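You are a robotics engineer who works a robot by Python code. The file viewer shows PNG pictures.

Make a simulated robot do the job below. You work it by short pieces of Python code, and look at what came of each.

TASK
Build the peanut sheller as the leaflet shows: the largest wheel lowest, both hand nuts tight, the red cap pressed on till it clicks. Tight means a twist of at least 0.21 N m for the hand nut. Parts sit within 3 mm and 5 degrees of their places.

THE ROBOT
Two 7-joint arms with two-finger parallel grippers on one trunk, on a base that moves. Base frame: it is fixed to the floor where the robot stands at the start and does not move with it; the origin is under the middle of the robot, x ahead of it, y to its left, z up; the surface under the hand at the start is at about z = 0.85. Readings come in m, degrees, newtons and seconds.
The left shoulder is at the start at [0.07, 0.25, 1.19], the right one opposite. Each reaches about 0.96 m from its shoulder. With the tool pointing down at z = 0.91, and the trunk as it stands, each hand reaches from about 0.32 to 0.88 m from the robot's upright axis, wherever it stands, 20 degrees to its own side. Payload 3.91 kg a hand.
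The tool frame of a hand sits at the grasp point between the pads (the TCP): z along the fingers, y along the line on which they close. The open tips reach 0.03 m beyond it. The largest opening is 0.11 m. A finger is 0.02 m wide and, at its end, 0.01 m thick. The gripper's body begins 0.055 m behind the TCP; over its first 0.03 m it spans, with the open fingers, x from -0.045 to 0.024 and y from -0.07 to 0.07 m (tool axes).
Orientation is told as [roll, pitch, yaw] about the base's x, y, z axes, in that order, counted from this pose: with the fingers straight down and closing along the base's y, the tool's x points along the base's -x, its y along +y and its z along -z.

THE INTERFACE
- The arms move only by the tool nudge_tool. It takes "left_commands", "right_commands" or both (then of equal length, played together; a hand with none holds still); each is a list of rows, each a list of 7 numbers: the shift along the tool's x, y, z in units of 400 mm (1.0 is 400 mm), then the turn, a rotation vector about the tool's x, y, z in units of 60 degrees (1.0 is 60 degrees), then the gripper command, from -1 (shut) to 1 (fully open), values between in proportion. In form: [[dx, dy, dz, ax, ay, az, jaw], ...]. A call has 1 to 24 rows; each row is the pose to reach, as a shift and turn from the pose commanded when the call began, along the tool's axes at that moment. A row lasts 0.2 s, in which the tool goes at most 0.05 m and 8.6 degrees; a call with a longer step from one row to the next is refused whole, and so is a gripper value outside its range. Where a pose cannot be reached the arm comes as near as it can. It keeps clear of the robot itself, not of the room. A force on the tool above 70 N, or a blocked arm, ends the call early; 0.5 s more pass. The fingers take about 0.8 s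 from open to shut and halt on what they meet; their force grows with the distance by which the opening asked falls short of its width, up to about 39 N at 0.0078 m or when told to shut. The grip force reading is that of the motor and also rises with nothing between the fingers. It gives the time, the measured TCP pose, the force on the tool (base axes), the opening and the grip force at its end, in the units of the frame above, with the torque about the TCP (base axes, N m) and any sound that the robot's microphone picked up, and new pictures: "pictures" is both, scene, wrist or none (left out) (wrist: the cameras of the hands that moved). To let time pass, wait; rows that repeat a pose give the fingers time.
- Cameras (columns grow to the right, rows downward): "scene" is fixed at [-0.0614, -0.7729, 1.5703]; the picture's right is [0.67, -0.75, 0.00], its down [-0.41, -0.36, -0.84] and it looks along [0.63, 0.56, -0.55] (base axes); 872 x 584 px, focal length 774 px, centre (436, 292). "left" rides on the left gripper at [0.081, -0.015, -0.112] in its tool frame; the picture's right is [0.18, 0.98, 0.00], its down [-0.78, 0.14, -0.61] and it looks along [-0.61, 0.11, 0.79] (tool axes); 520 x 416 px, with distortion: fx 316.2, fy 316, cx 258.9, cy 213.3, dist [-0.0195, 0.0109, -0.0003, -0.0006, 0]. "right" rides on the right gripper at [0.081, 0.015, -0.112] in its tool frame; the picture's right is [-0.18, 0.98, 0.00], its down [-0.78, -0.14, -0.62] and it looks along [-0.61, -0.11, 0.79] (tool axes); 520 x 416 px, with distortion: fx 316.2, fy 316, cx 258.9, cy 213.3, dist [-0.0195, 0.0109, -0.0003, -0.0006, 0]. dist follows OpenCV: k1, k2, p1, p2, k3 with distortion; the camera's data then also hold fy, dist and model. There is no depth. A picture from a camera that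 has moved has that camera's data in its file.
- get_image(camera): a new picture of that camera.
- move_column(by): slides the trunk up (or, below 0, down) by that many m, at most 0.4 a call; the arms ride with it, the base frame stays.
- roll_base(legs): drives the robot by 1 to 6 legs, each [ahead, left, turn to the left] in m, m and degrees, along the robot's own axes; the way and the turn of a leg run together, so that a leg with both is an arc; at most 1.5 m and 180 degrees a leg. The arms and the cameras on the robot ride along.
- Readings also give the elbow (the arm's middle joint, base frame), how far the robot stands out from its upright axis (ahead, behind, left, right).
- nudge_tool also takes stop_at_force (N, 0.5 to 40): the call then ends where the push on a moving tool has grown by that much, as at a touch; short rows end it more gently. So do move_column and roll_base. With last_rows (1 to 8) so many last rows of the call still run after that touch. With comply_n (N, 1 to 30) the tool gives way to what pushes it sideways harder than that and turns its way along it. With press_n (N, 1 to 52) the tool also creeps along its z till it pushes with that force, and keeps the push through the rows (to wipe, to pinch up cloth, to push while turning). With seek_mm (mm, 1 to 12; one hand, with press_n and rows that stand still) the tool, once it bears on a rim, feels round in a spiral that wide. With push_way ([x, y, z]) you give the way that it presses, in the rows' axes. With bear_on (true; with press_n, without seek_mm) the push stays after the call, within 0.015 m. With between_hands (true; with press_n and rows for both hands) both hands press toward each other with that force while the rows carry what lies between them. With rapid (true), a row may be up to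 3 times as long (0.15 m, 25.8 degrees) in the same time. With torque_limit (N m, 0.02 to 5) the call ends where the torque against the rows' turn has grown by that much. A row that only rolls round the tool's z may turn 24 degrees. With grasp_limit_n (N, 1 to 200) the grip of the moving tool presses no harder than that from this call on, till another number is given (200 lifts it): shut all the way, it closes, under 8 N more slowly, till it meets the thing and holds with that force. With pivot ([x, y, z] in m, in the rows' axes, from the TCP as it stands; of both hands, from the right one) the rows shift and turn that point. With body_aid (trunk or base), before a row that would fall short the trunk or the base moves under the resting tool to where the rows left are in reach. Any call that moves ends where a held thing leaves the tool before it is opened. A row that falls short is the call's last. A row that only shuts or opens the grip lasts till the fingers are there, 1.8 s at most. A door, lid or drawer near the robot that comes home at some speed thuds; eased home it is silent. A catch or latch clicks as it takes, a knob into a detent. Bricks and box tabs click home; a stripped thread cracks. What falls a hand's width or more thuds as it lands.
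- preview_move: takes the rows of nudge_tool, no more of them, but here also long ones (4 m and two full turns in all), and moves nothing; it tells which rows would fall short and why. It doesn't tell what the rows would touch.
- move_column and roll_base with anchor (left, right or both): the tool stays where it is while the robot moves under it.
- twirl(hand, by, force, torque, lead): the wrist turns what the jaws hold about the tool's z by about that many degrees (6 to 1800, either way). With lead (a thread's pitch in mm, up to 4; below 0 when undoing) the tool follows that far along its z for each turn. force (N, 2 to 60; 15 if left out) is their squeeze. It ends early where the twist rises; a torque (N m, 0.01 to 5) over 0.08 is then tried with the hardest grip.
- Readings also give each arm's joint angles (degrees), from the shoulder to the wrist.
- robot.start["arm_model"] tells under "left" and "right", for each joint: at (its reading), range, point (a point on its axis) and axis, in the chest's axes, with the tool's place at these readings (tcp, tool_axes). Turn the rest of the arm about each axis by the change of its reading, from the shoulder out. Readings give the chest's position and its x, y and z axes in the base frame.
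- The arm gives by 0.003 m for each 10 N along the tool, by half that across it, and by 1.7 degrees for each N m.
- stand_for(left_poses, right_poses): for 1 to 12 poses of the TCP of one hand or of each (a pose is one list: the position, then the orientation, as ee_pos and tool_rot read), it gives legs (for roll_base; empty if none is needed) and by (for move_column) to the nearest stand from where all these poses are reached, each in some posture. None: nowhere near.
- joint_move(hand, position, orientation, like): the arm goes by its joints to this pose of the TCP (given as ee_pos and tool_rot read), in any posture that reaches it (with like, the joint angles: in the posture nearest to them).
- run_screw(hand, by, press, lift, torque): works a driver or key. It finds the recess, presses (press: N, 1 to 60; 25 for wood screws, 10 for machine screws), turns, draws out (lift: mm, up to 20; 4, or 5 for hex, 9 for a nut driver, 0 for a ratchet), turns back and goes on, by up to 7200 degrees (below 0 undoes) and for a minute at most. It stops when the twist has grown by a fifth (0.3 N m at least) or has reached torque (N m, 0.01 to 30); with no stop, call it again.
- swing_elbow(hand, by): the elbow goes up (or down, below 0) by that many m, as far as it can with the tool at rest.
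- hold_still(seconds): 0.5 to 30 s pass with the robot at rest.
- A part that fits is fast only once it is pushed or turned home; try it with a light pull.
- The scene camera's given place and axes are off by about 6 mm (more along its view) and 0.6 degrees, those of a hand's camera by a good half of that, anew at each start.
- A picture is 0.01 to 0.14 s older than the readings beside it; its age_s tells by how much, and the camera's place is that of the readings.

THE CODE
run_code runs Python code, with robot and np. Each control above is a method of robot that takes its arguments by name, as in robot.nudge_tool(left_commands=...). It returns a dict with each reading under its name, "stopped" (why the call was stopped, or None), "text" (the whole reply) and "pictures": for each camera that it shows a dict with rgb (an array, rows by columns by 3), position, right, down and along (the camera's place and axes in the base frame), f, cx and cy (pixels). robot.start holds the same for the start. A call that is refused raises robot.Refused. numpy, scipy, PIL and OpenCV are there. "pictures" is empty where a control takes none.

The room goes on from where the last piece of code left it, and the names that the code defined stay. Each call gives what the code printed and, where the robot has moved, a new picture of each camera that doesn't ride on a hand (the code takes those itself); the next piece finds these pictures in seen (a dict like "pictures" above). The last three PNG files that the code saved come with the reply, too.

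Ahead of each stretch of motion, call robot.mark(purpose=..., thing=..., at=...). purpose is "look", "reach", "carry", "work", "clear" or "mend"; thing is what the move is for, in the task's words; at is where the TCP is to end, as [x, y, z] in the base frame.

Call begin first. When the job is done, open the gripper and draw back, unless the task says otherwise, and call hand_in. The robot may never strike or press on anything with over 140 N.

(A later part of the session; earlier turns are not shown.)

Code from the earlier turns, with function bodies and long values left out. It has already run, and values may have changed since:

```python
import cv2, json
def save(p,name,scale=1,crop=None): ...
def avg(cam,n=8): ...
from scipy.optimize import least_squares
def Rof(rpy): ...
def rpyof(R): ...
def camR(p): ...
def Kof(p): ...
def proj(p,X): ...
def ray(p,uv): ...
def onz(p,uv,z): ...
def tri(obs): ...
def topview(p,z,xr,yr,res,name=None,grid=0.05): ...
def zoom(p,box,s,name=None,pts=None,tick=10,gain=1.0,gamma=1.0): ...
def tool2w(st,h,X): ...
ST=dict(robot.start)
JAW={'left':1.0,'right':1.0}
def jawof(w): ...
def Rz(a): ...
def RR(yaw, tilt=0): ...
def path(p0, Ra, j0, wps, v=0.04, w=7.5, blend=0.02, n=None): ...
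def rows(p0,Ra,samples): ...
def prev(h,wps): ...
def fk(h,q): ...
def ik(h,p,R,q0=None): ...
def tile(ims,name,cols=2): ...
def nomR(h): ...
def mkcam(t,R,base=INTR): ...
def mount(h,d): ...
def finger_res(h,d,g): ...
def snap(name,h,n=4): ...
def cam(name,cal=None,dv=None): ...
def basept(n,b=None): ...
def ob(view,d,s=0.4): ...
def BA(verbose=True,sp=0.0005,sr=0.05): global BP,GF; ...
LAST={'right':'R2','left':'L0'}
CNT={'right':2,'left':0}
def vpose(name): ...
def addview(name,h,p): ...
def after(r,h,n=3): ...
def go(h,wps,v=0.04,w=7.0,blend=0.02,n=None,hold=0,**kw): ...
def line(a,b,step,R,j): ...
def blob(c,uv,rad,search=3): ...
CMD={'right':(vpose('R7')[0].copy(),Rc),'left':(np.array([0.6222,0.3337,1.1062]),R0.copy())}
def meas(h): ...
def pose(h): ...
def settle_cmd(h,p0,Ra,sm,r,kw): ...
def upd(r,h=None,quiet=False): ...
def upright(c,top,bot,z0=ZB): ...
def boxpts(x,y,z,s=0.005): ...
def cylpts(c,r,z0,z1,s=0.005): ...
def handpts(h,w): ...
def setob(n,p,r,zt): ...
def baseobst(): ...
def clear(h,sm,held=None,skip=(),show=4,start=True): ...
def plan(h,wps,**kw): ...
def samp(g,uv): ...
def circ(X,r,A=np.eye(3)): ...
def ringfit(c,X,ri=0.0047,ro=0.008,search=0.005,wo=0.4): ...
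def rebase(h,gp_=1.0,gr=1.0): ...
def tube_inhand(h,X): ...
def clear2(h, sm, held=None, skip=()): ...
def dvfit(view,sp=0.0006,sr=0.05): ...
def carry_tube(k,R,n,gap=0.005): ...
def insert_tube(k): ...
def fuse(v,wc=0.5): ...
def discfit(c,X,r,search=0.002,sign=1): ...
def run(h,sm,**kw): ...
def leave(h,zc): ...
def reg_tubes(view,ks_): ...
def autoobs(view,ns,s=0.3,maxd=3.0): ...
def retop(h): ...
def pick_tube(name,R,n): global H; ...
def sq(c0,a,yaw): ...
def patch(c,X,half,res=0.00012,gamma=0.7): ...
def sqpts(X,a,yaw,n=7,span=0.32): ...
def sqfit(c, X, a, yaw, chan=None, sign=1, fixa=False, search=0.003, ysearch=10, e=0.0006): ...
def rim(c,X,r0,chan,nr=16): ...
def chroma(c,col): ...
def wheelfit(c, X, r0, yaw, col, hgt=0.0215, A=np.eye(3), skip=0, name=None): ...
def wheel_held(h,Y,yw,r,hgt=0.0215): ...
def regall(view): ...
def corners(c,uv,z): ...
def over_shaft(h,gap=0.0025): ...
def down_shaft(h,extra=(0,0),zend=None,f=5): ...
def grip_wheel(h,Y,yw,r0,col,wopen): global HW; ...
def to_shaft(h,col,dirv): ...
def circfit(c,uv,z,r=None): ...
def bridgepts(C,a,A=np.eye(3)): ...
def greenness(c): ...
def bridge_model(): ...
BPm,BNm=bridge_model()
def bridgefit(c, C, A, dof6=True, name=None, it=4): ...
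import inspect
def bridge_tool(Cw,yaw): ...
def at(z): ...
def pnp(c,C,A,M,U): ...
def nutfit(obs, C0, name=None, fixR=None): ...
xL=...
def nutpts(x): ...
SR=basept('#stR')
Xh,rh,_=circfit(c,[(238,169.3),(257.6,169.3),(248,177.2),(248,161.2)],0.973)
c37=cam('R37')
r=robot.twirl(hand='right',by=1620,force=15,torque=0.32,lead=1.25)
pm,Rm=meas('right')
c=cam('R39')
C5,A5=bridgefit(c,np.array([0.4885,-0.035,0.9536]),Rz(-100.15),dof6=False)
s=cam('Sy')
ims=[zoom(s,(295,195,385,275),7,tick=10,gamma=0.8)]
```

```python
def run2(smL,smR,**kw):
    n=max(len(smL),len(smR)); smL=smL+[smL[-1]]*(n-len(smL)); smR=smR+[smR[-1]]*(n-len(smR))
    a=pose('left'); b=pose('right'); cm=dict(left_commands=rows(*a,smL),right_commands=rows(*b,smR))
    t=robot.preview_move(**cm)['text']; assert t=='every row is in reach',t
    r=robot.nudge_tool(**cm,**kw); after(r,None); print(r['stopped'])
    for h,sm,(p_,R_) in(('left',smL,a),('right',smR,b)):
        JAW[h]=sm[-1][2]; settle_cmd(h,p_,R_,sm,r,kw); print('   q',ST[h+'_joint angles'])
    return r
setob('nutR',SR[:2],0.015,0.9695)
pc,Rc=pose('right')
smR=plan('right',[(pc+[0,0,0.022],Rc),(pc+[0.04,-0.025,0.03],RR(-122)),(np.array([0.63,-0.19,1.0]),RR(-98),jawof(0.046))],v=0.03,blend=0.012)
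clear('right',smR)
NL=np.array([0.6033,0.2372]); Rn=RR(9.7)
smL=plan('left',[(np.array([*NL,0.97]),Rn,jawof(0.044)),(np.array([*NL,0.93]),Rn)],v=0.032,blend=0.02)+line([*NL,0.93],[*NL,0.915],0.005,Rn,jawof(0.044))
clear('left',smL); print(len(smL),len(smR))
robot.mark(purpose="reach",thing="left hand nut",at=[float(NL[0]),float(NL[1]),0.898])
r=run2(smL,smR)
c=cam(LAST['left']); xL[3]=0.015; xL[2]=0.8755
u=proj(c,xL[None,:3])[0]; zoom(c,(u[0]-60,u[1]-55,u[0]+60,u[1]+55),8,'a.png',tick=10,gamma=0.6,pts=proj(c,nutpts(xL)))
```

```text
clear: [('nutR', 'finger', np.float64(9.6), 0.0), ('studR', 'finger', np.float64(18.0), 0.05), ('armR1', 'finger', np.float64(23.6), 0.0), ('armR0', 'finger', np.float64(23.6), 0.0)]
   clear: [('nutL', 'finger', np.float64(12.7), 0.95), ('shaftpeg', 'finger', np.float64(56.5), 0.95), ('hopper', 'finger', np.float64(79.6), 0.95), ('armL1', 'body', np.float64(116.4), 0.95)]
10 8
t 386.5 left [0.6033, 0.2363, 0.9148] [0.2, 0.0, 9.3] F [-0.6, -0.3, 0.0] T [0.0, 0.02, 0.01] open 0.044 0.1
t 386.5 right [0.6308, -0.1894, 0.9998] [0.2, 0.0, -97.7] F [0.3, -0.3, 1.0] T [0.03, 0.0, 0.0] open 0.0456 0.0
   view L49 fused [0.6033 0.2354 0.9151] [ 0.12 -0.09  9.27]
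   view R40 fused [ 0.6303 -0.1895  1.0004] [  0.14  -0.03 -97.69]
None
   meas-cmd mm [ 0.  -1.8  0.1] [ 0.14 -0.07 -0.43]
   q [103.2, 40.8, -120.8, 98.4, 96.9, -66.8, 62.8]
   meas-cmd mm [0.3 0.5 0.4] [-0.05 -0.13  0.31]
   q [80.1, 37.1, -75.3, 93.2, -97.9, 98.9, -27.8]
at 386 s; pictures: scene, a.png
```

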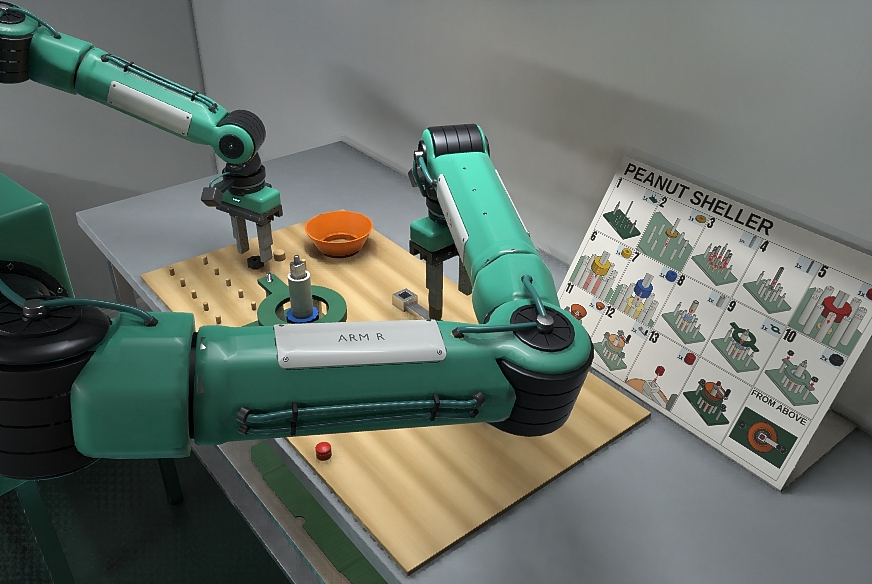

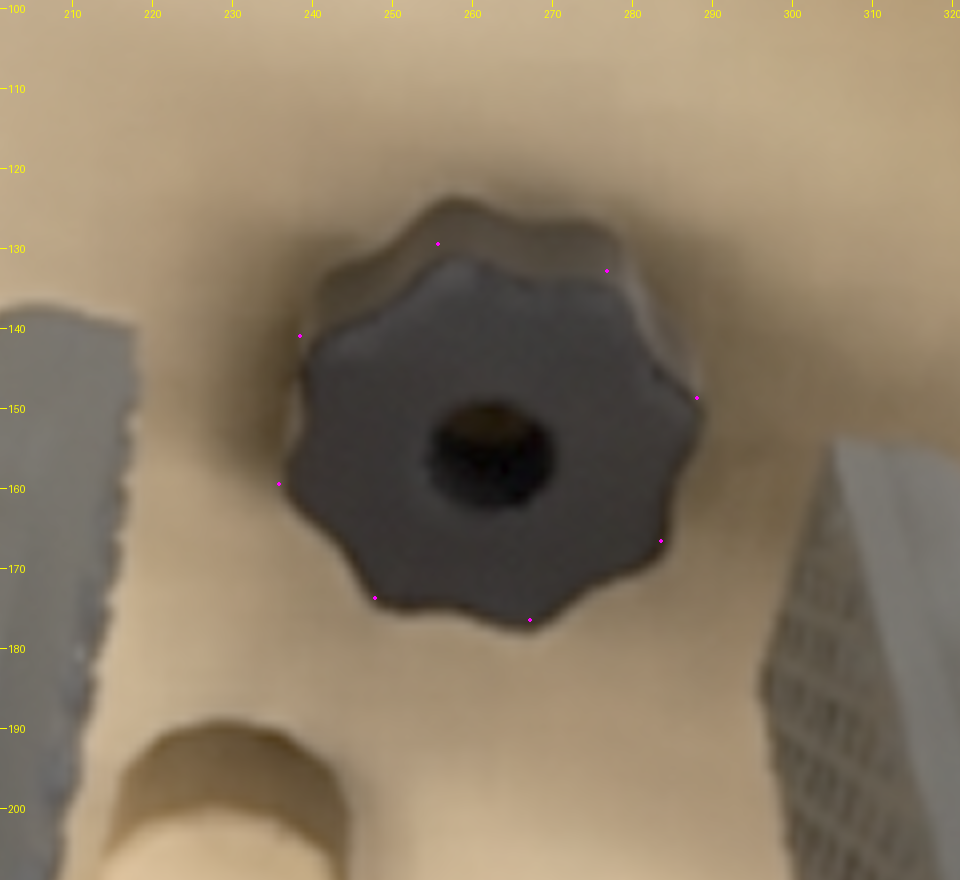

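```python
CNT['left']=60
x1=nutfit([('L49',[(257,130.7),(277.3,134.5),(289,150.5),(284,168),(267,178),(248.5,174.8),(236.4,160),(239.5,142)])],[0.6033,0.2372,0.8755],fixR=0.015)
pm,Rm=meas('left'); pc,Rc=pose('left'); print(pm,pc)
yw=(x1[4]%45)-22.5; Rn=RR(yw+0.2)
g=np.array([x1[0],x1[1]+0.0005,0.8975]); print(g,yw)
sm=line(pc,g,0.004,Rn,jawof(0.040))+[(g,Rn,-1)]
r=run('left',sm,grasp_limit_n=20)
c=cam(LAST['left']); u=proj(c,x1[None,:3])[0]; zoom(c,(u[0]-60,u[1]-55,u[0]+60,u[1]+55),8,'a.png',tick=10,gamma=0.6,pts=proj(c,nutpts(x1)))
```

```text
nut [0.6038 0.2376 0.8755] R 0.015 lobe at 31.2 rms 0.21
[0.6033 0.2354 0.9151] [0.6033 0.2372 0.915 ]
[0.6038 0.2381 0.8975] 8.740927743127788
t 388.7 left [0.6042, 0.2381, 0.8978] [0.0, 0.1, 8.8] F [-0.3, 0.4, -0.4] T [-0.01, -0.01, 0.02] open 0.0271 20.2
   view L61 fused [0.6045 0.2372 0.8977] [0.11 0.05 8.78]
   meas-cmd mm [ 0.8 -0.9  0.2] [ 0.1   0.07 -0.16]
   q [101.3, 40.6, -120.9, 97.5, 95.9, -65.7, 62.1]
at 389 s; pictures: scene, a.png
```

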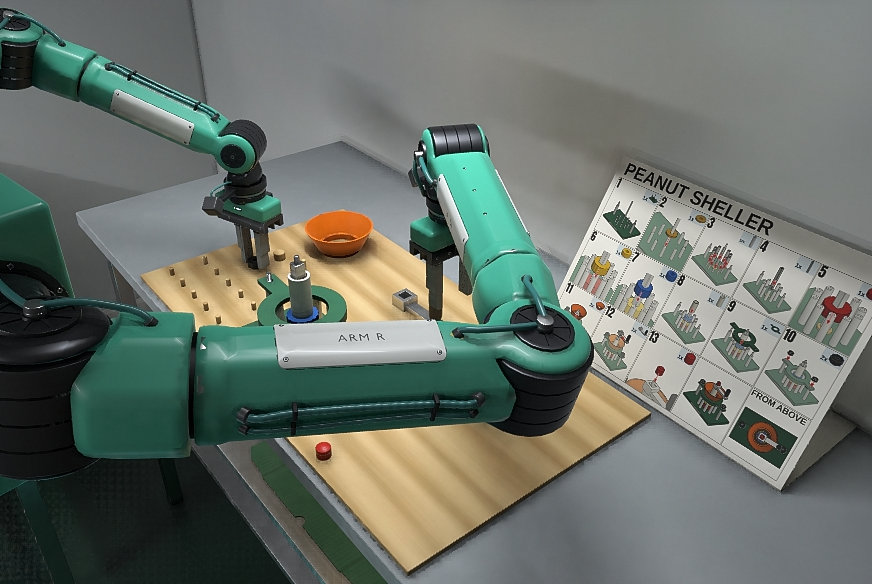

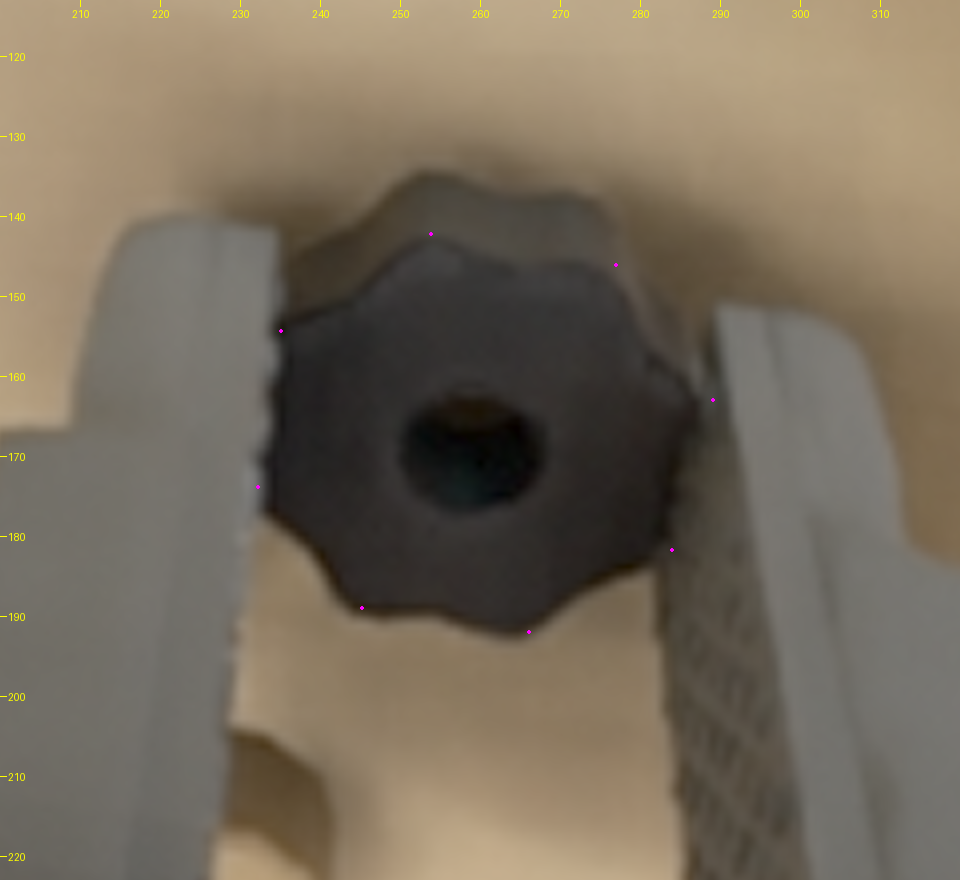

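```python
c=cam('L61'); pm,Rm=meas('left')
Xh,rh,_=circfit(c,[(250,169.7),(268,169.7),(259,177.2),(259,162.3)],0.8755); print(Xh,rh)
NHL=Rm.T@(Xh-pm); print('in hand',NHL)
SL=basept('#stL'); pc,Rc=pose('left'); Rn=RR(9.0)
tg=np.array([SL[0],SL[1],0.9667+0.016+0.004])-Rn@NHL; print(tg)
robot.mark(purpose="carry",thing="left hand nut",at=[float(tg[0]),float(tg[1]),0.997])
sm=line(pc,pc+[0,0,0.012],0.006,Rn,-1)
sm+=path(sm[-1][0],Rn,-1,[(pc+[-0.003,-0.003,0.05],Rn),(np.array([0.555,0.15,1.015]),Rn),(tg+[0.005,0.009,0.022],Rn),(tg+[0,0,0.014],Rn)],v=0.035,blend=0.015)
sm+=line(tg+[0,0,0.014],tg,0.0035,Rn,-1)
HN=NHL+np.r_[circ([0,0,0],0.015),circ([0,0,0.012],0.015),circ([0,0,0.016],0.008)]
print(len(sm)); clear('left',sm,held=(HN,0.0275),skip=('nutL',))
r=run('left',sm)
def lcam(v):
    c=cam(v); c['vmax']=lambda x:210+0.11*x; return c
c=lcam(LAST['left']); pm,Rm=meas('left')
C4,A4=bridgefit(c,np.array([0.4887,-0.0345,0.9536]),Rz(-100.15),dof6=False); print('   hole',(C4+A4@[-0.095,0,0])[:2],'nut',pm+Rm@NHL)
ftL=SL.copy(); ftL[2]=0.8747
zoom(c,(0,0,350,250),3.6,'b.png',tick=20,gamma=0.6,pts=proj(c,np.r_[C4+BPm@A4.T,circ(ftL,0.008)[::3]]))
zoom(c,(205,75,315,200),8,'a.png',tick=10,gamma=0.55,pts=proj(c,np.r_[C4+BPm@A4.T,circ(ftL,0.008)[::3]]))
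```

```text
[0.6047 0.2372 0.8755] 0.004537520482009228
in hand [-0.0002 -0.      0.0222]
[0.5048 0.0592 1.0089]
15
   clear: [('studL', 'held', np.float64(5.7), 0.97), ('studL', 'finger', np.float64(15.8), 0.97), ('armL0', 'held', np.float64(17.2), 0.97), ('armL1', 'held', np.float64(17.2), 0.97)]
t 392.0 left [0.5034, 0.06, 1.0083] [0.1, 0.1, 8.8] F [-0.8, -0.1, -0.4] T [-0.03, 0.0, 0.04] open 0.0271 19.2
   view L62 fused [0.5038 0.0588 1.0086] [0.13 0.08 8.74]
   meas-cmd mm [-1.1 -0.4 -0.3] [ 0.12  0.1  -0.26]
   q [111.3, 25.0, -113.1, 111.0, 103.8, -70.9, 88.6]
   bridge [ 0.4889 -0.0349  0.9536] rpy [   0.      0.   -100.06] n 112 med 0.3
   hole [0.5055 0.0587] nut [0.5039 0.0589 0.9864]
at 392 s; pictures: scene, b.png, a.png
```

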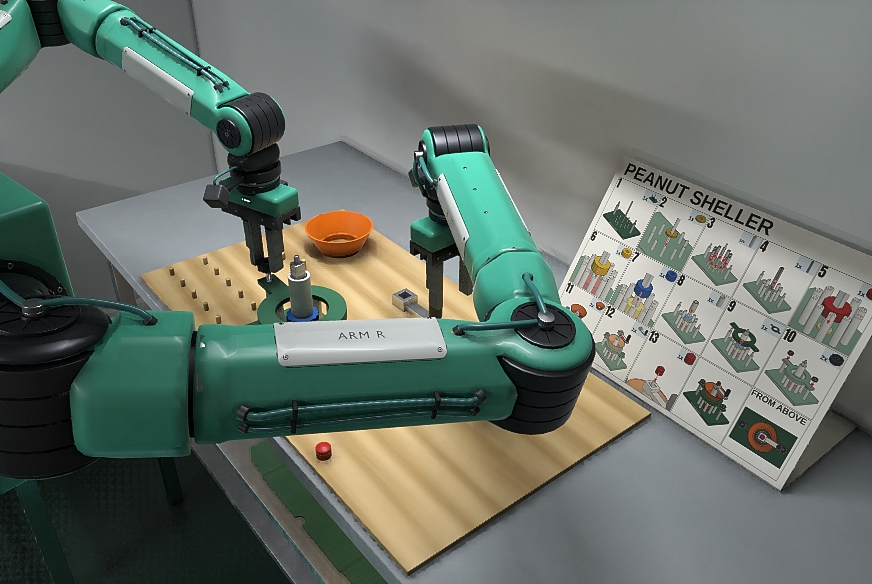

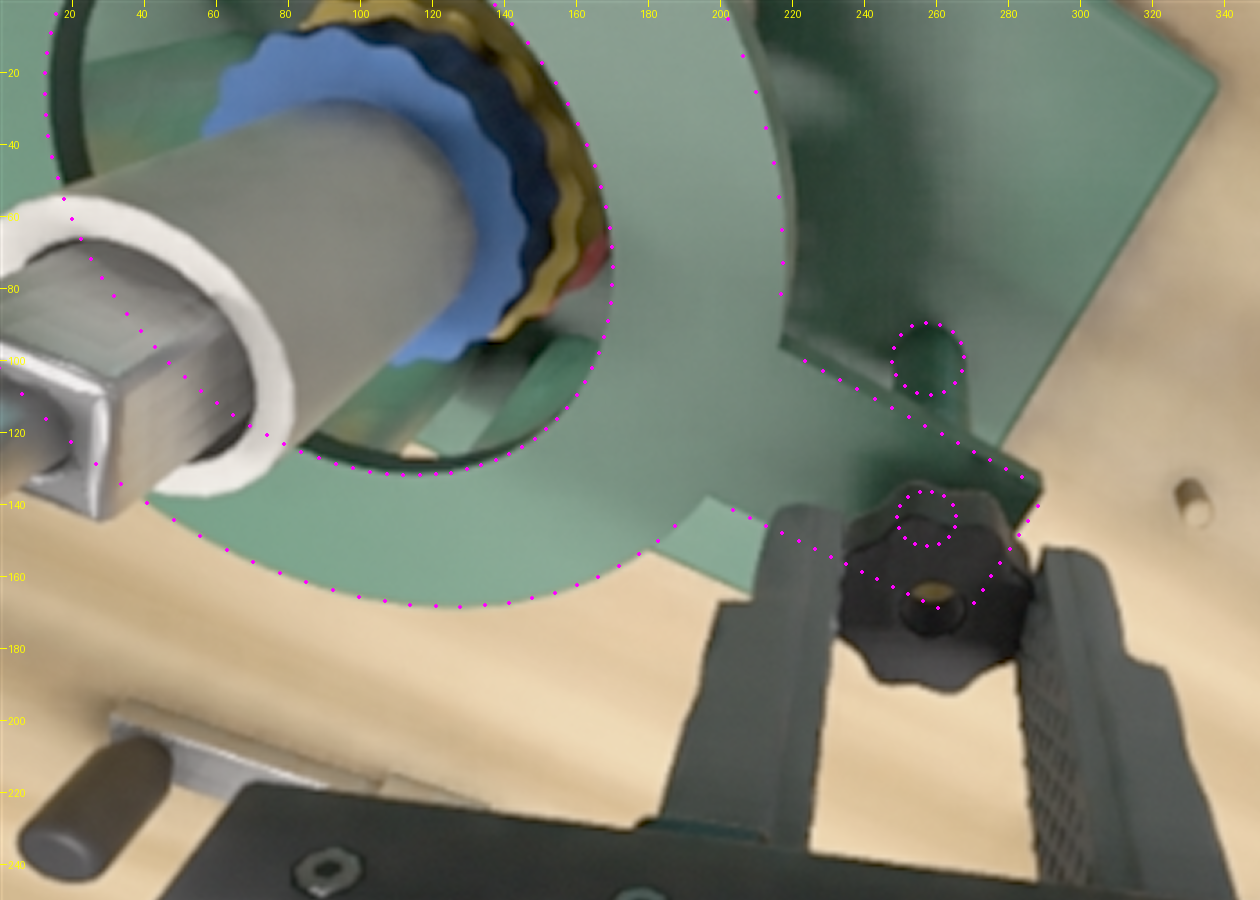

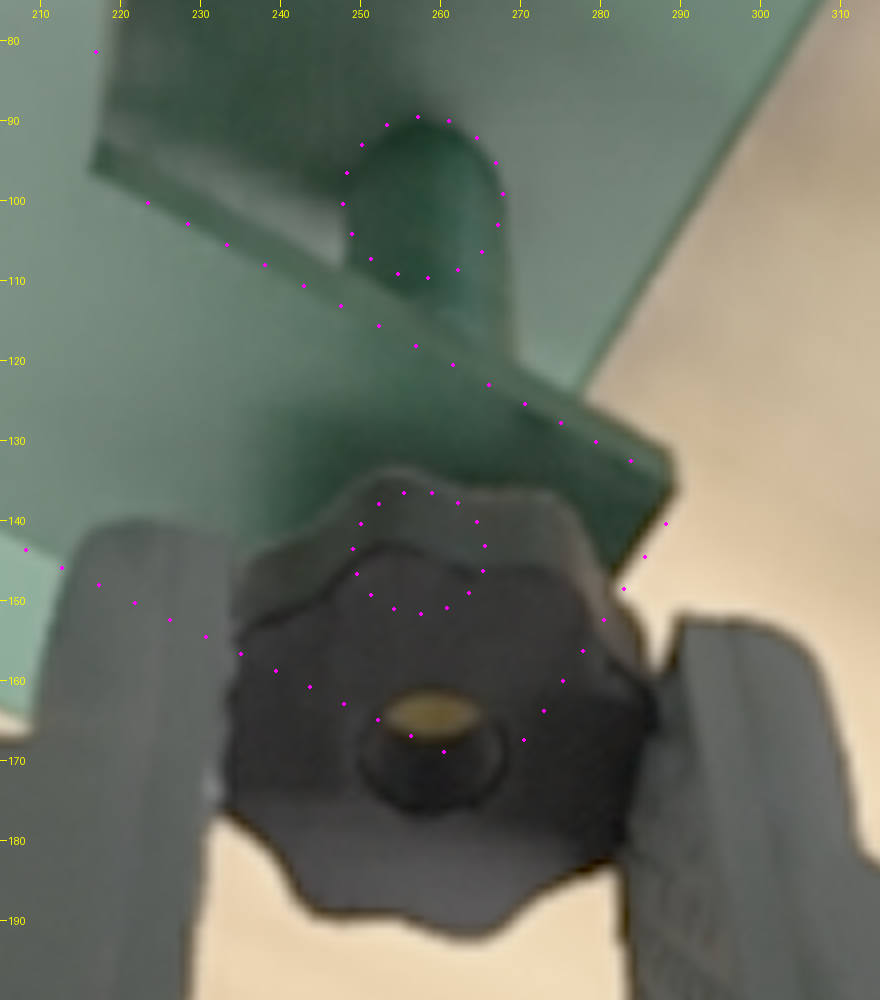

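```python
pc,Rc=pose('left'); q=pc+np.array([0.0011,0.0002,-0.0005])
sm=[(q,Rc,-1),(q-[0,0,0.001],Rc,-1)]+line(q-[0,0,0.001],q-[0,0,0.016],0.001,Rc,-1)
r=run('left',sm,stop_at_force=6); print(r['stopped'])
c=lcam(LAST['left']); pm,Rm=meas('left')
C4,A4=bridgefit(c,np.array([0.4887,-0.0345,0.9536]),Rz(-100.15),dof6=False); print('   hole',(C4+A4@[-0.095,0,0])[:2],'nut',pm+Rm@NHL)
zoom(c,(205,85,315,205),8,'a.png',tick=10,gamma=0.55,pts=proj(c,np.r_[C4+BPm@A4.T,circ(ftL,0.008)[::3]]))
```

```text
t 394.3 left [0.5052, 0.0582, 1.0055] [0.1, 0.1, 8.8] F [0.1, 0.4, 0.0] T [-0.01, -0.01, 0.02] open 0.0271 18.9
    ["stopped in row 9 (left hand): the force on the tool changed by as much as was asked; the commanded pose now lies on the row's line, as far along as the tool got"]
   view L63 fused [0.5052 0.0575 1.0061] [0.14 0.04 8.75]
   meas-cmd mm [-0.7 -2.   0. ] [ 0.13  0.06 -0.25]
   q [110.9, 24.9, -113.1, 110.8, 103.4, -70.8, 88.6]
stopped in row 9 (left hand): the force on the tool changed by as much as was asked; the commanded pose now lies on the row's line, as far along as the tool got
   bridge [ 0.4888 -0.0358  0.9536] rpy [   0.      0.   -100.02] n 109 med 0.29
   hole [0.5053 0.0577] nut [0.5054 0.0575 0.9839]
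at 394 s; pictures: scene, a.png
```

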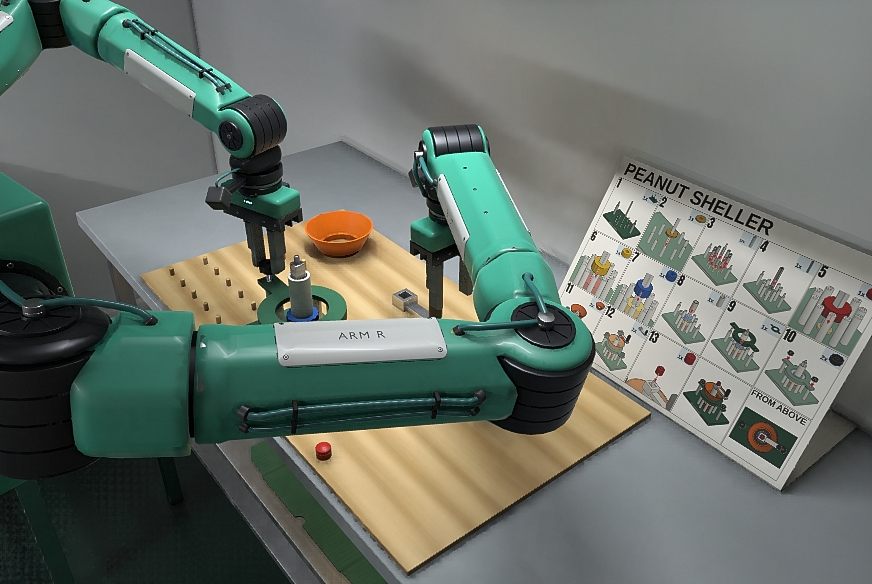

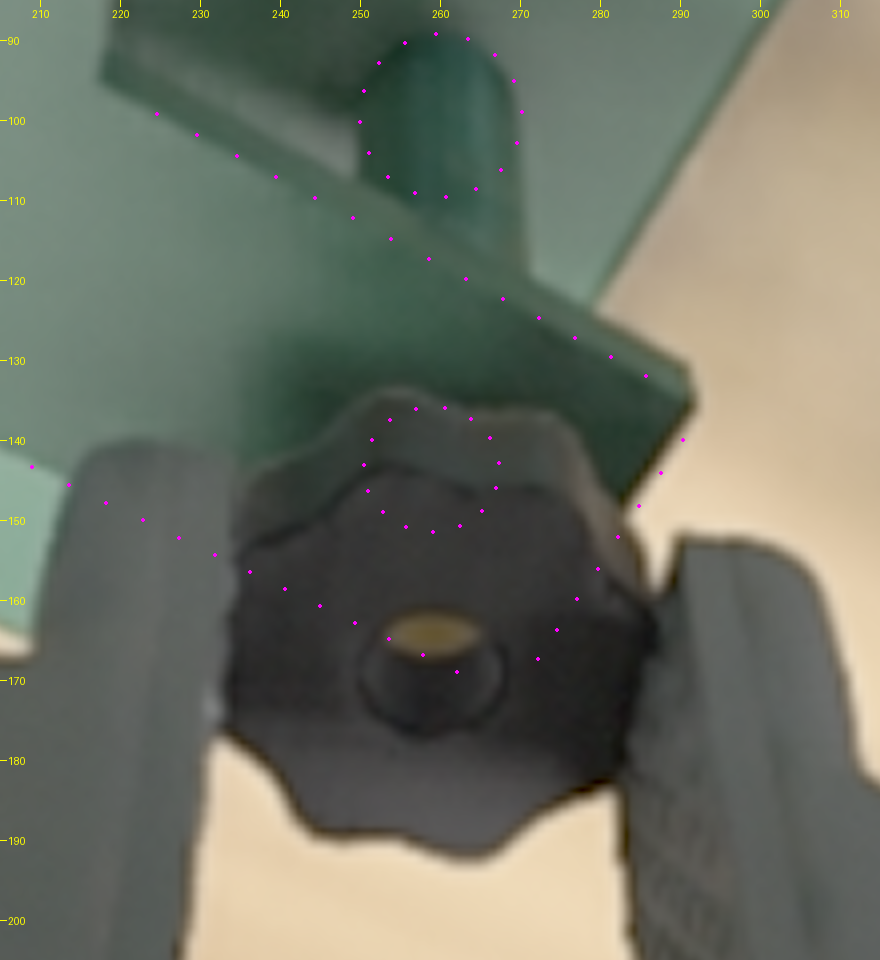

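```python
pc,Rc=pose('left'); q=pc+np.array([-0.0002,0.0011,0.0003])
sm=[(q,Rc,-1),(q,Rc,-1)]+line(q,q-[0,0,0.013],0.001,Rc,-1)
r=run('left',sm,stop_at_force=6); print(r['stopped'])
c=lcam(LAST['left']); pm,Rm=meas('left')
C4,A4=bridgefit(c,np.array([0.4887,-0.0345,0.9536]),Rz(-100.15),dof6=False); print('   hole',(C4+A4@[-0.095,0,0])[:2],'nut',pm+Rm@NHL)
zoom(c,(205,85,315,205),8,'a.png',tick=10,gamma=0.55,pts=proj(c,np.r_[C4+BPm@A4.T,circ(ftL,0.008)[::3]]))
```

```text
t 397.8 left [0.5057, 0.0603, 0.9956] [0.0, 0.1, 8.8] F [-1.4, -1.1, -1.0] T [-0.03, 0.01, 0.02] open 0.0271 19.1
    ["stopped in row 15 (left hand): the force on the tool changed by as much as was asked; the commanded pose now lies on the row's line, as far along as the tool got"]
   view L64 fused [0.506  0.0596 0.9963] [-0.03  0.06  8.81]
   meas-cmd mm [ 0.3 -0.9  0. ] [-0.04  0.05 -0.19]
   q [110.0, 24.9, -113.5, 110.9, 102.4, -70.3, 88.8]
stopped in row 15 (left hand): the force on the tool changed by as much as was asked; the commanded pose now lies on the row's line, as far along as the tool got
   bridge [ 0.4898 -0.035   0.9536] rpy [   0.   -0. -100.] n 96 med 0.25
   hole [0.5063 0.0586] nut [0.5062 0.0596 0.9741]
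at 398 s; pictures: scene, a.png
```

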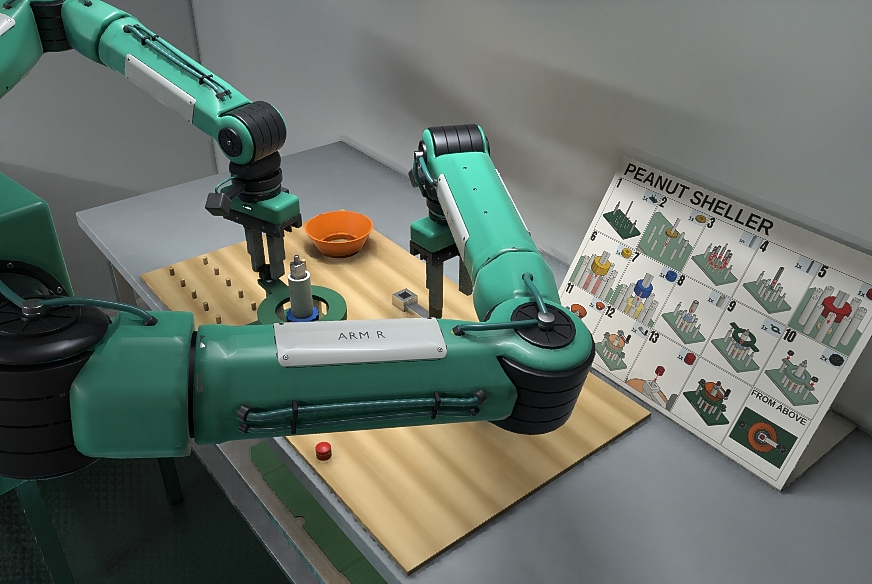

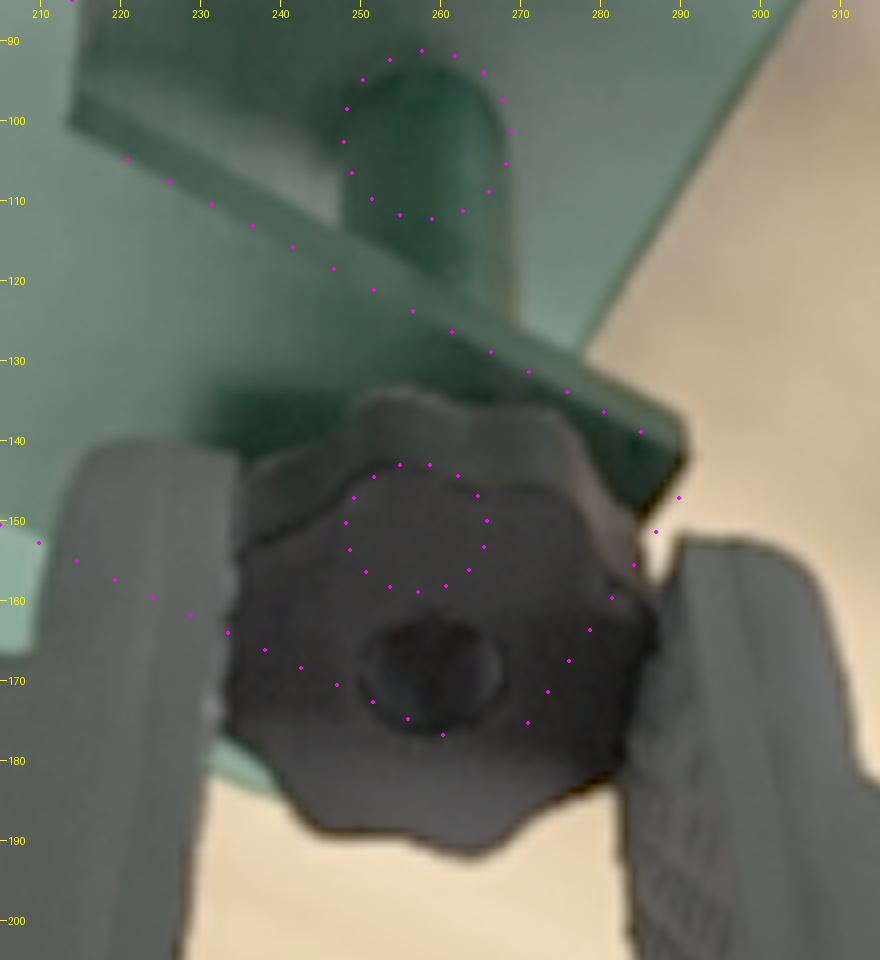

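```python
robot.mark(purpose="work",thing="left hand nut",at=[0.5055,0.0595,0.991])
r=robot.twirl(hand='left',by=1800,force=15,torque=0.32,lead=1.25)
after(r,'left'); print(ST['left_joint angles'])
c=cam(LAST['left']); zoom(c,(120,60,370,260),4.5,'a.png',tick=10,gamma=0.55)
```

```text
t 455.8 left [0.5035, 0.0607, 0.9921] [0.2, -0.4, 128.2] F [0.8, 0.1, -0.8] T [-0.01, -0.04, -0.02] open 0.0423 0.1
    ['fingers rolled: 1140.0', 'strokes: 7']
   view L65 fused [0.504  0.0589 0.9928] [  0.27  -0.44 128.21]
[76.2, 27.1, -74.9, 110.9, 81.6, -102.5, -150.5]
at 456 s; pictures: scene, a.png
```

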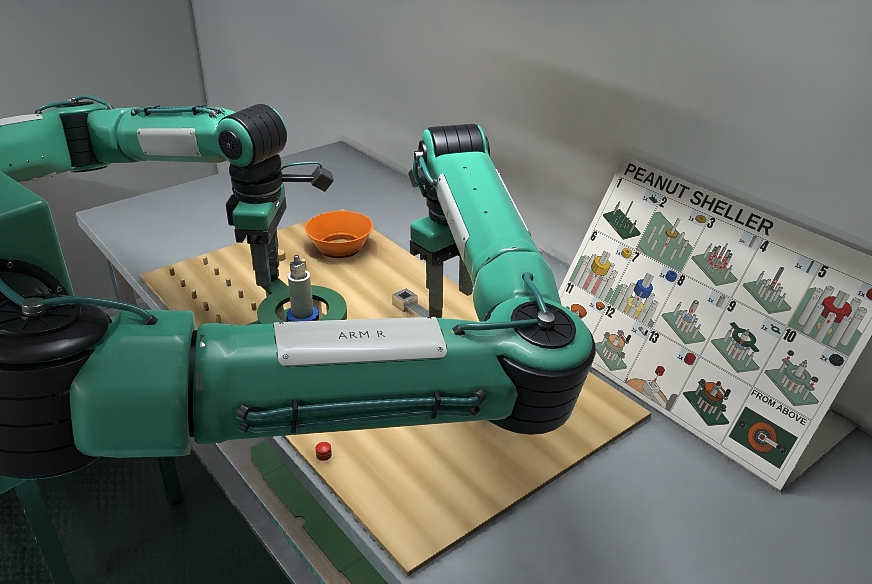

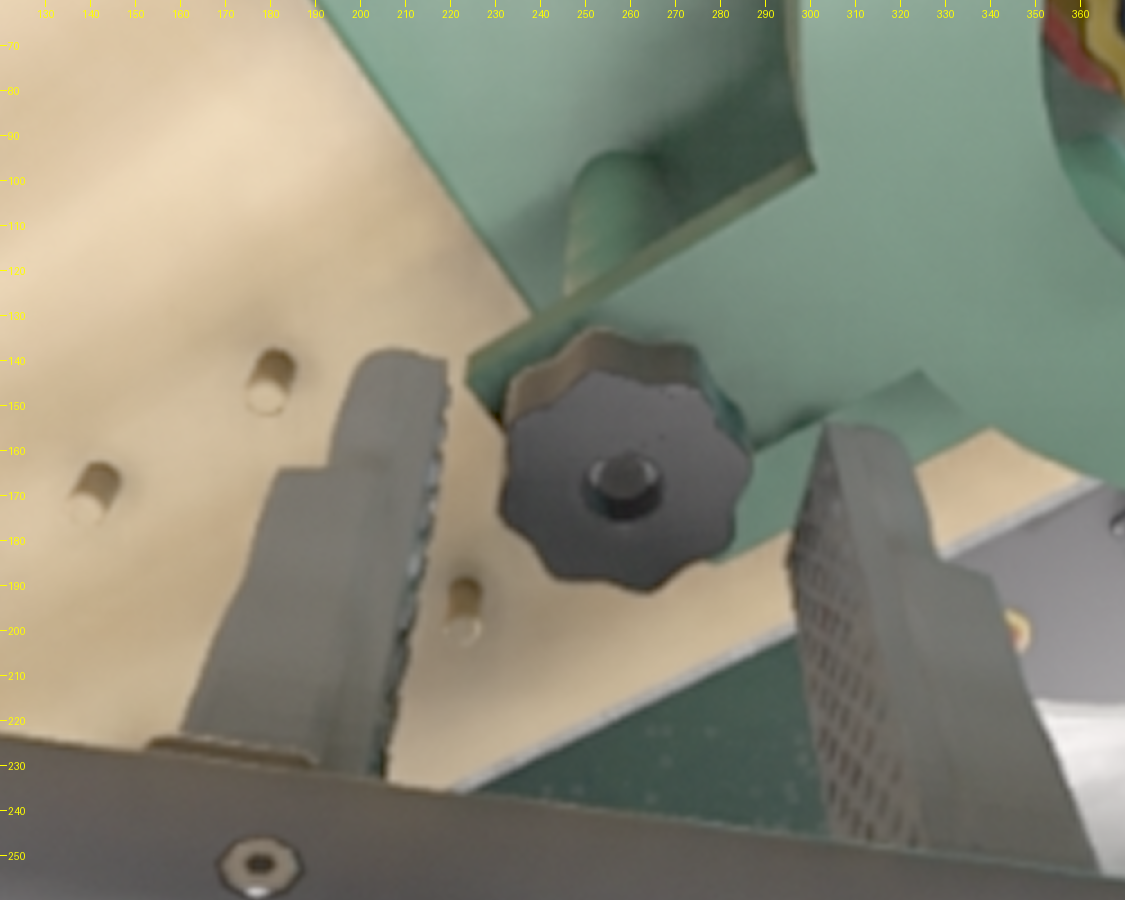

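```python
r=robot.twirl(hand='left',by=720,force=15,torque=0.32,lead=1.25)
after(r,'left'); print(ST['left_joint angles'])
c=cam(LAST['left']); zoom(c,(120,60,370,260),4.5,'a.png',tick=10,gamma=0.55)
```

```text
t 495.0 left [0.5051, 0.0591, 0.9903] [-0.4, -0.6, -149.9] F [-0.8, -0.4, 0.4] T [-0.01, 0.0, -0.03] open 0.0421 0.1
    ['fingers rolled: 317.0', 'strokes: 5', 'stopped: the twist at the wrist rose to the torque asked for']
   view L66 fused [0.5056 0.0584 0.9907] [  -0.32   -0.68 -149.9 ]
[70.8, 25.6, -68.7, 110.5, 78.3, -107.6, -69.9]
at 495 s; pictures: scene, a.png
```

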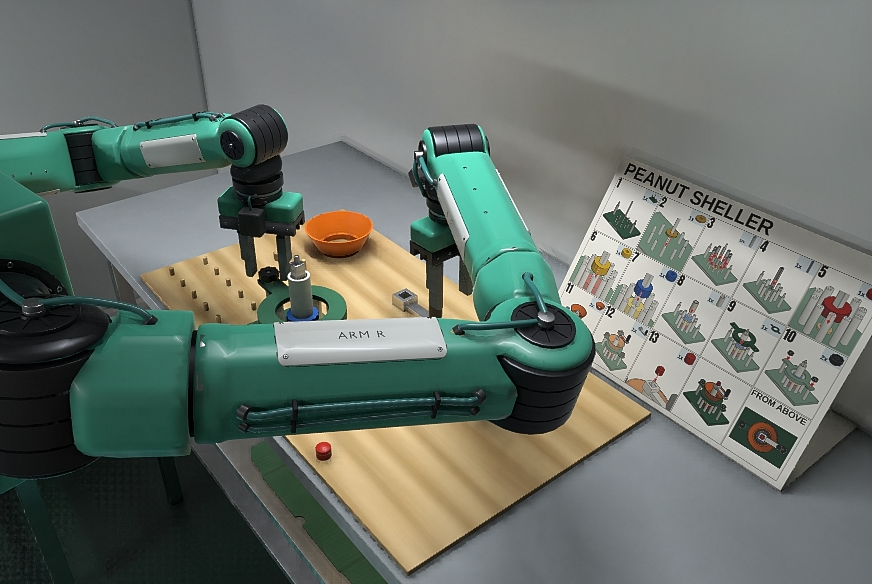

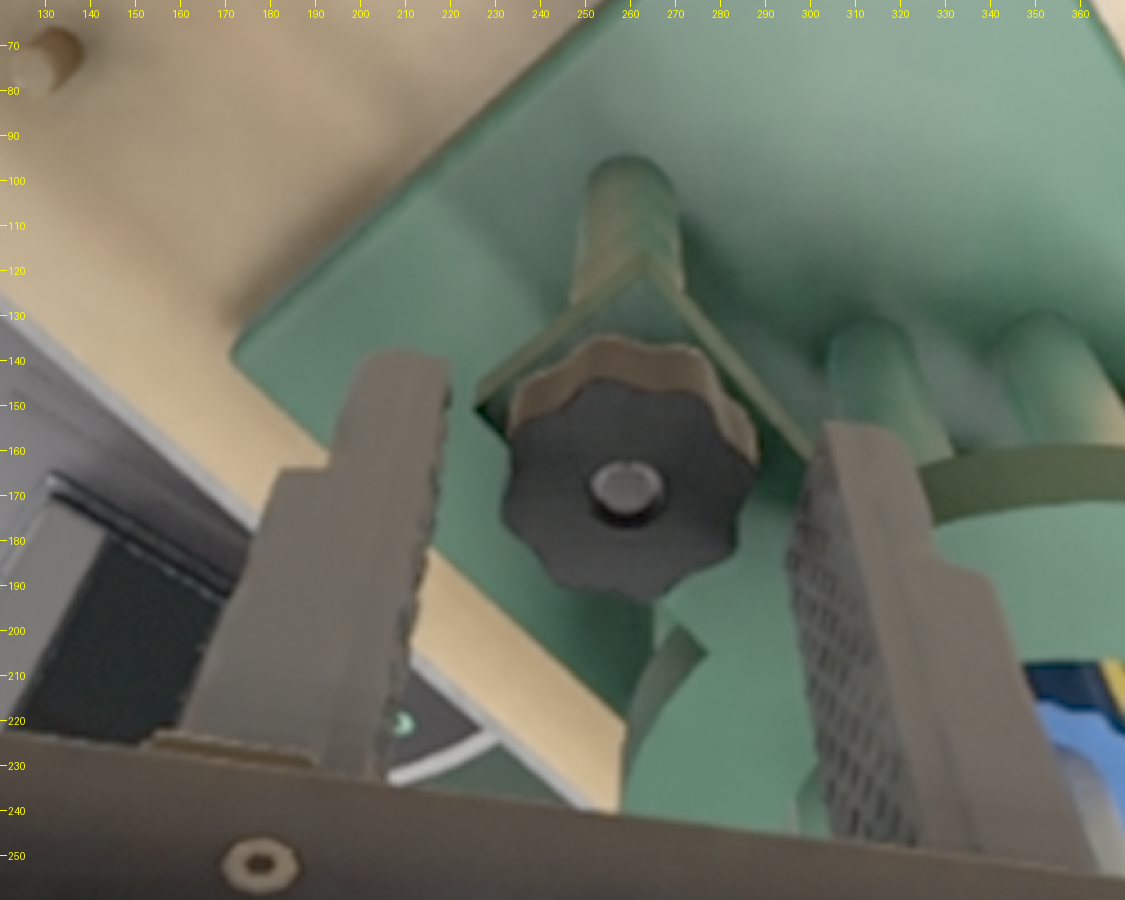

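```python
pm,Rm=meas('left'); CMD['left']=(pm+np.array([0,0.0008,-0.0003]),Rm.copy()); JAW['left']=jawof(0.042)
setob('nutL',SL[:2],0.015,0.9695)
snap('Sz','scene',8)
def orang(c):
    g=c['rgb'].astype(np.float32)+4; return cv2.GaussianBlur((g[...,0]-g[...,2])/g.sum(2),(0,0),0.5)
def cedge(c,x,sign,w,img=None,n=72,thr=0.06):
    # edge points near the circle x=(cx,cy,z,r); sign +1: orange inside
    g=orang(c) if img is None else img; a=np.linspace(0,2*np.pi,n,endpoint=False); N=np.c_[np.cos(a),np.sin(a),0*a]
    P=np.array(x[:3])+x[3]*N; u=proj(c,P); t=proj(c,P+np.cross([0,0,1],N)*1e-3)-u; m=proj(c,P+N*1e-3)-u
    n2=np.c_[t[:,1],-t[:,0]]; n2/=np.linalg.norm(n2,axis=1,keepdims=True); n2*=np.sign((n2*m).sum(1))[:,None]
    H,W=g.shape; s=np.arange(-w,w+.01,0.2); out=[]
    for i in range(n):
        if not(w+2<u[i,0]<W-w-3 and w+2<u[i,1]<H-w-3): continue
        uv=u[i]+s[:,None]*n2[i]; d=sign*(samp(g,uv-0.7*n2[i])-samp(g,uv+0.7*n2[i])); j=np.argmax(d)
        if d[j]>thr and 0<j<len(s)-1: out.append((a[i],*uv[j],*n2[i]))
    return np.array(out).reshape(-1,5)
def cfit(views,x,sign,prior=(1,1,1,1),ws=(7,4,2.5,2),sel=None,**kw):
    x=np.array(x,float); x0=x.copy(); cs=[cam(v) if isinstance(v,str) else v for v in views]
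    for w in ws:
        E=[cedge(c,x,sign,w,**kw) for c in cs]
        if sel: E=[e[sel(i,np.degrees(e[:,0]),e[:,1:3])] for i,e in enumerate(E)]
        def f(y): return np.concatenate([((proj(c,y[:3]+y[3]*np.c_[np.cos(e[:,0]),np.sin(e[:,0]),0*e[:,0]])-e[:,1:3])*e[:,3:5]).sum(1)/0.4 for c,e in zip(cs,E) if len(e)]+[(y-x0)/np.array(prior)])
        s=least_squares(f,x,loss='cauchy',x_scale=1e-3); x=s.x
    print('   circle',x.round(4),[len(e) for e in E],'med',np.median(np.abs(s.fun[:-4])*0.4).round(2)); return x
HV=['L0','L34','L38','R21','Sz']
xr=cfit(['L0','L34','R21','Sz'],[0.765,0.18,0.904,0.06],1)
xb=cfit(HV[:4],[xr[0],xr[1],0.859,0.031],-1,prior=(1,1,1e-4,1))
ims=[]
for v in HV:
    cc=cam(v); u=proj(cc,np.array([[xr[0],xr[1],0.885]]))[0]; k=0.6 if v=='Sz' else 1
    ims.append(zoom(cc,(u[0]-70*k,u[1]-62*k,u[0]+70*k,u[1]+62*k),4.5/k,tick=20,gamma=0.8,pts=proj(cc,np.r_[circ(xr[:3],xr[3]),circ(xb[:3],xb[3])])))
tile(ims,'a.png',cols=3)
```

```text
circle [0.752  0.1792 0.9049 0.0595] [45, 35, 13, 65] med 0.36
   circle [0.7511 0.1789 0.8595 0.0344] [13, 23, 44, 34] med 0.3
at 495 s; pictures: a.png
```

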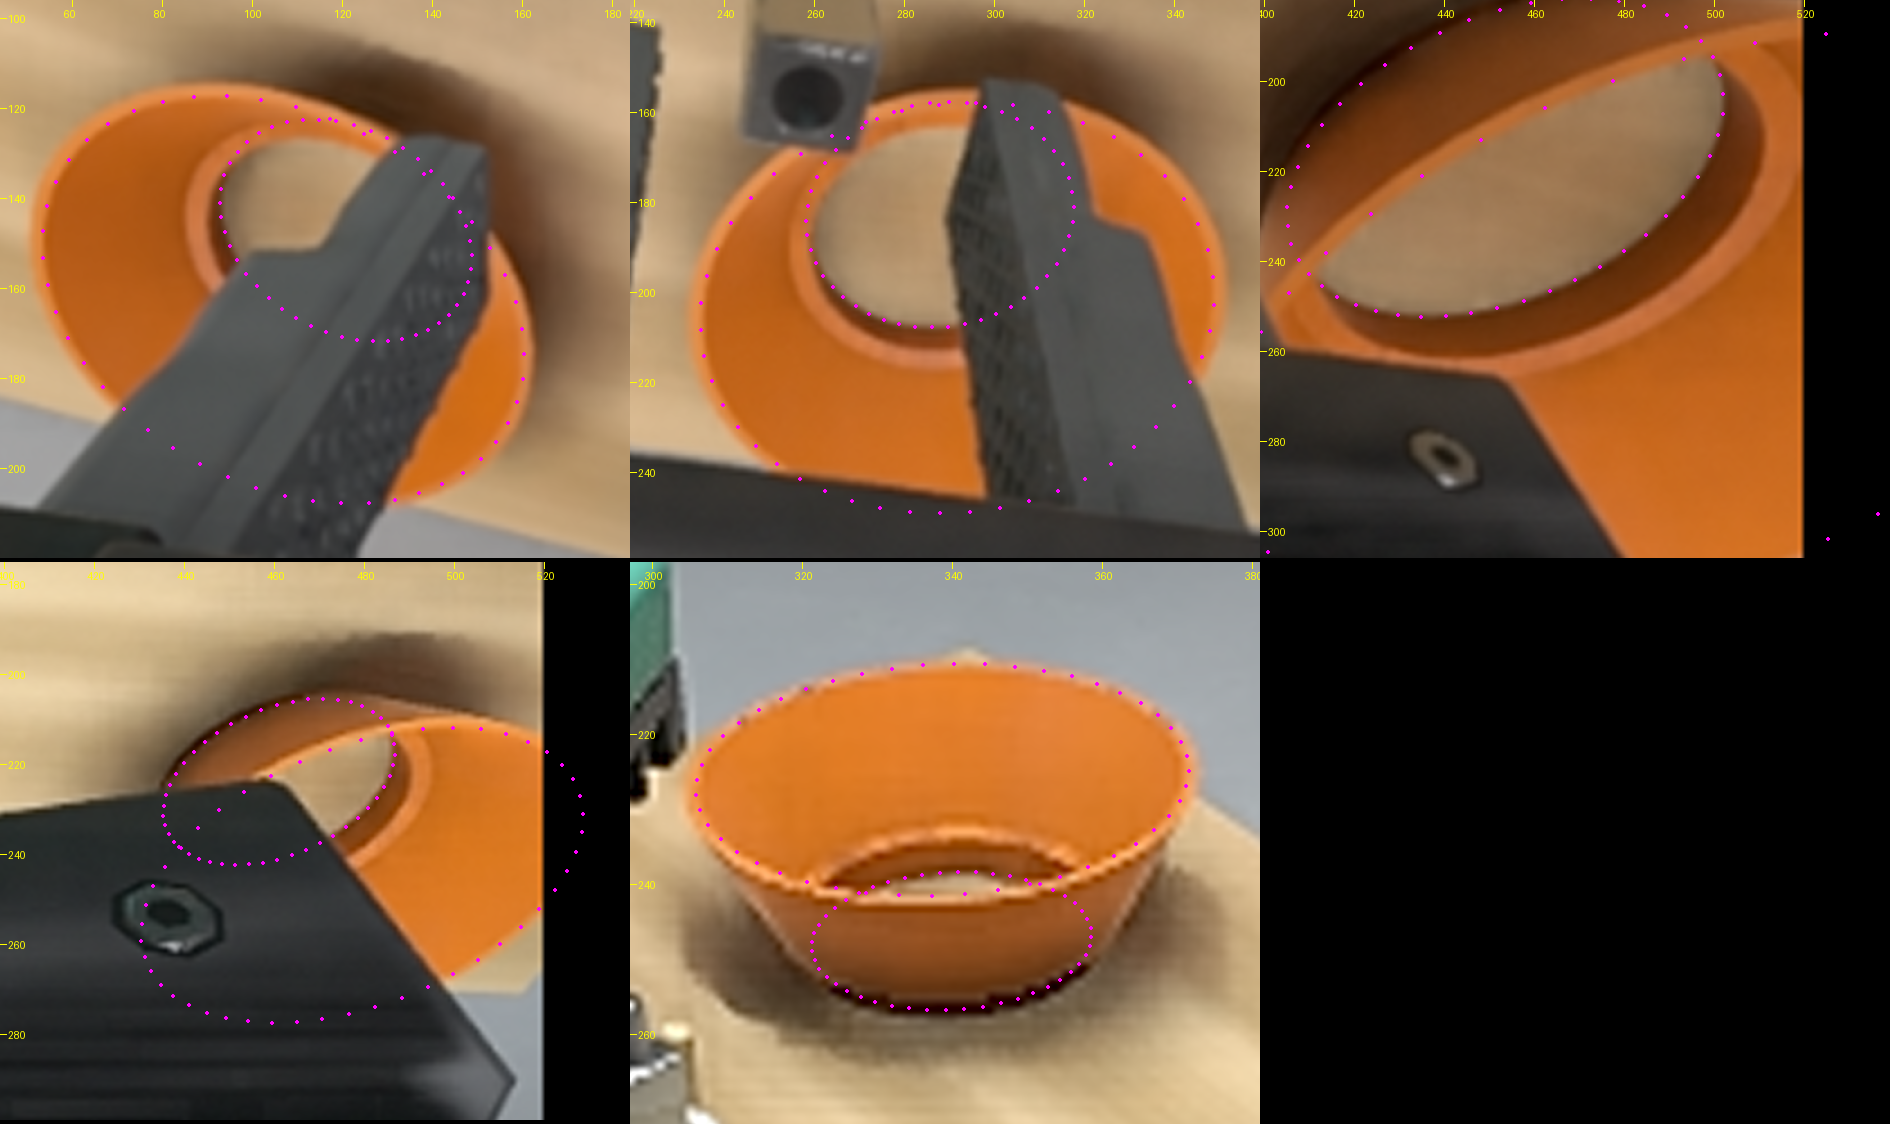

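```python
def cfit2(views,x,sign,ch,prior=(1,1,1,1),ws=(2.5,2,1.5),thr=0.02,sel=None):
    x=np.array(x,float); x0=x.copy(); cs=[cam(v) if isinstance(v,str) else v for v in views]
    for w in ws:
        E=[cedge(c,x,sign,w,img=cv2.GaussianBlur(ch(c['rgb'].astype(np.float32))/255,(0,0),0.5),thr=thr) for c in cs]
        if sel: E=[e[sel(i,np.degrees(e[:,0]),e[:,1:3])] for i,e in enumerate(E)]
        def f(y): return np.concatenate([((proj(c,y[:3]+y[3]*np.c_[np.cos(e[:,0]),np.sin(e[:,0]),0*e[:,0]])-e[:,1:3])*e[:,3:5]).sum(1)/0.4 for c,e in zip(cs,E) if len(e)]+[(y-x0)/np.array(prior)])
        s=least_squares(f,x,loss='cauchy',x_scale=1e-3); x=s.x
    print('   circle',x.round(4),[len(e) for e in E],'med',np.median(np.abs(s.fun[:-4])*0.4).round(2)); return x
G_=lambda a:a[...,1]; B_=lambda a:a[...,2]
pr=(3e-4,3e-4,1,1)
x_li=cfit2(['L0','L34','L38','R21'],[0.7512,0.179,0.868,0.0344],-1,lambda a:a[...,0],prior=pr,thr=0.05)
x_lo=cfit2(['L0','L34','L38','R21'],[0.7512,0.179,x_li[2],0.0392],1,B_,prior=pr)
x_ri=cfit2(['L0','L34','L38','R21'],[0.7512,0.179,0.905,0.0595],-1,G_,prior=pr)
x_ro=cfit(['L0','L34','R21'],[0.7512,0.179,0.905,0.0625],1,prior=pr,ws=(2,1.5,1.5))
print('slope',np.degrees(np.arctan2(x_ri[3]-x_lo[3],x_ri[2]-x_lo[2])))
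ims=[]
for v in ['L0','L34','L38','Sz']:
    cc=cam(v); u=proj(cc,np.array([[xr[0],xr[1],0.885]]))[0]; k=0.6 if v=='Sz' else 1
    ims.append(zoom(cc,(u[0]-70*k,u[1]-62*k,u[0]+70*k,u[1]+62*k),5.5/k,tick=20,gamma=0.8,pts=proj(cc,np.concatenate([circ(x[:3],x[3]) for x in(x_li,x_lo,x_ri,x_ro)]))))
tile(ims,'a.png',cols=2)
```

```text
circle [0.751  0.179  0.8703 0.0338] [20, 30, 46, 24] med 0.13
   circle [0.7513 0.1791 0.8711 0.0391] [31, 34, 24, 30] med 0.29
   circle [0.7513 0.179  0.9055 0.0589] [43, 37, 6, 18] med 0.25
   circle [0.7512 0.1794 0.9028 0.0627] [49, 43, 14] med 0.32
slope 30.04183857924175
at 495 s; pictures: a.png
```

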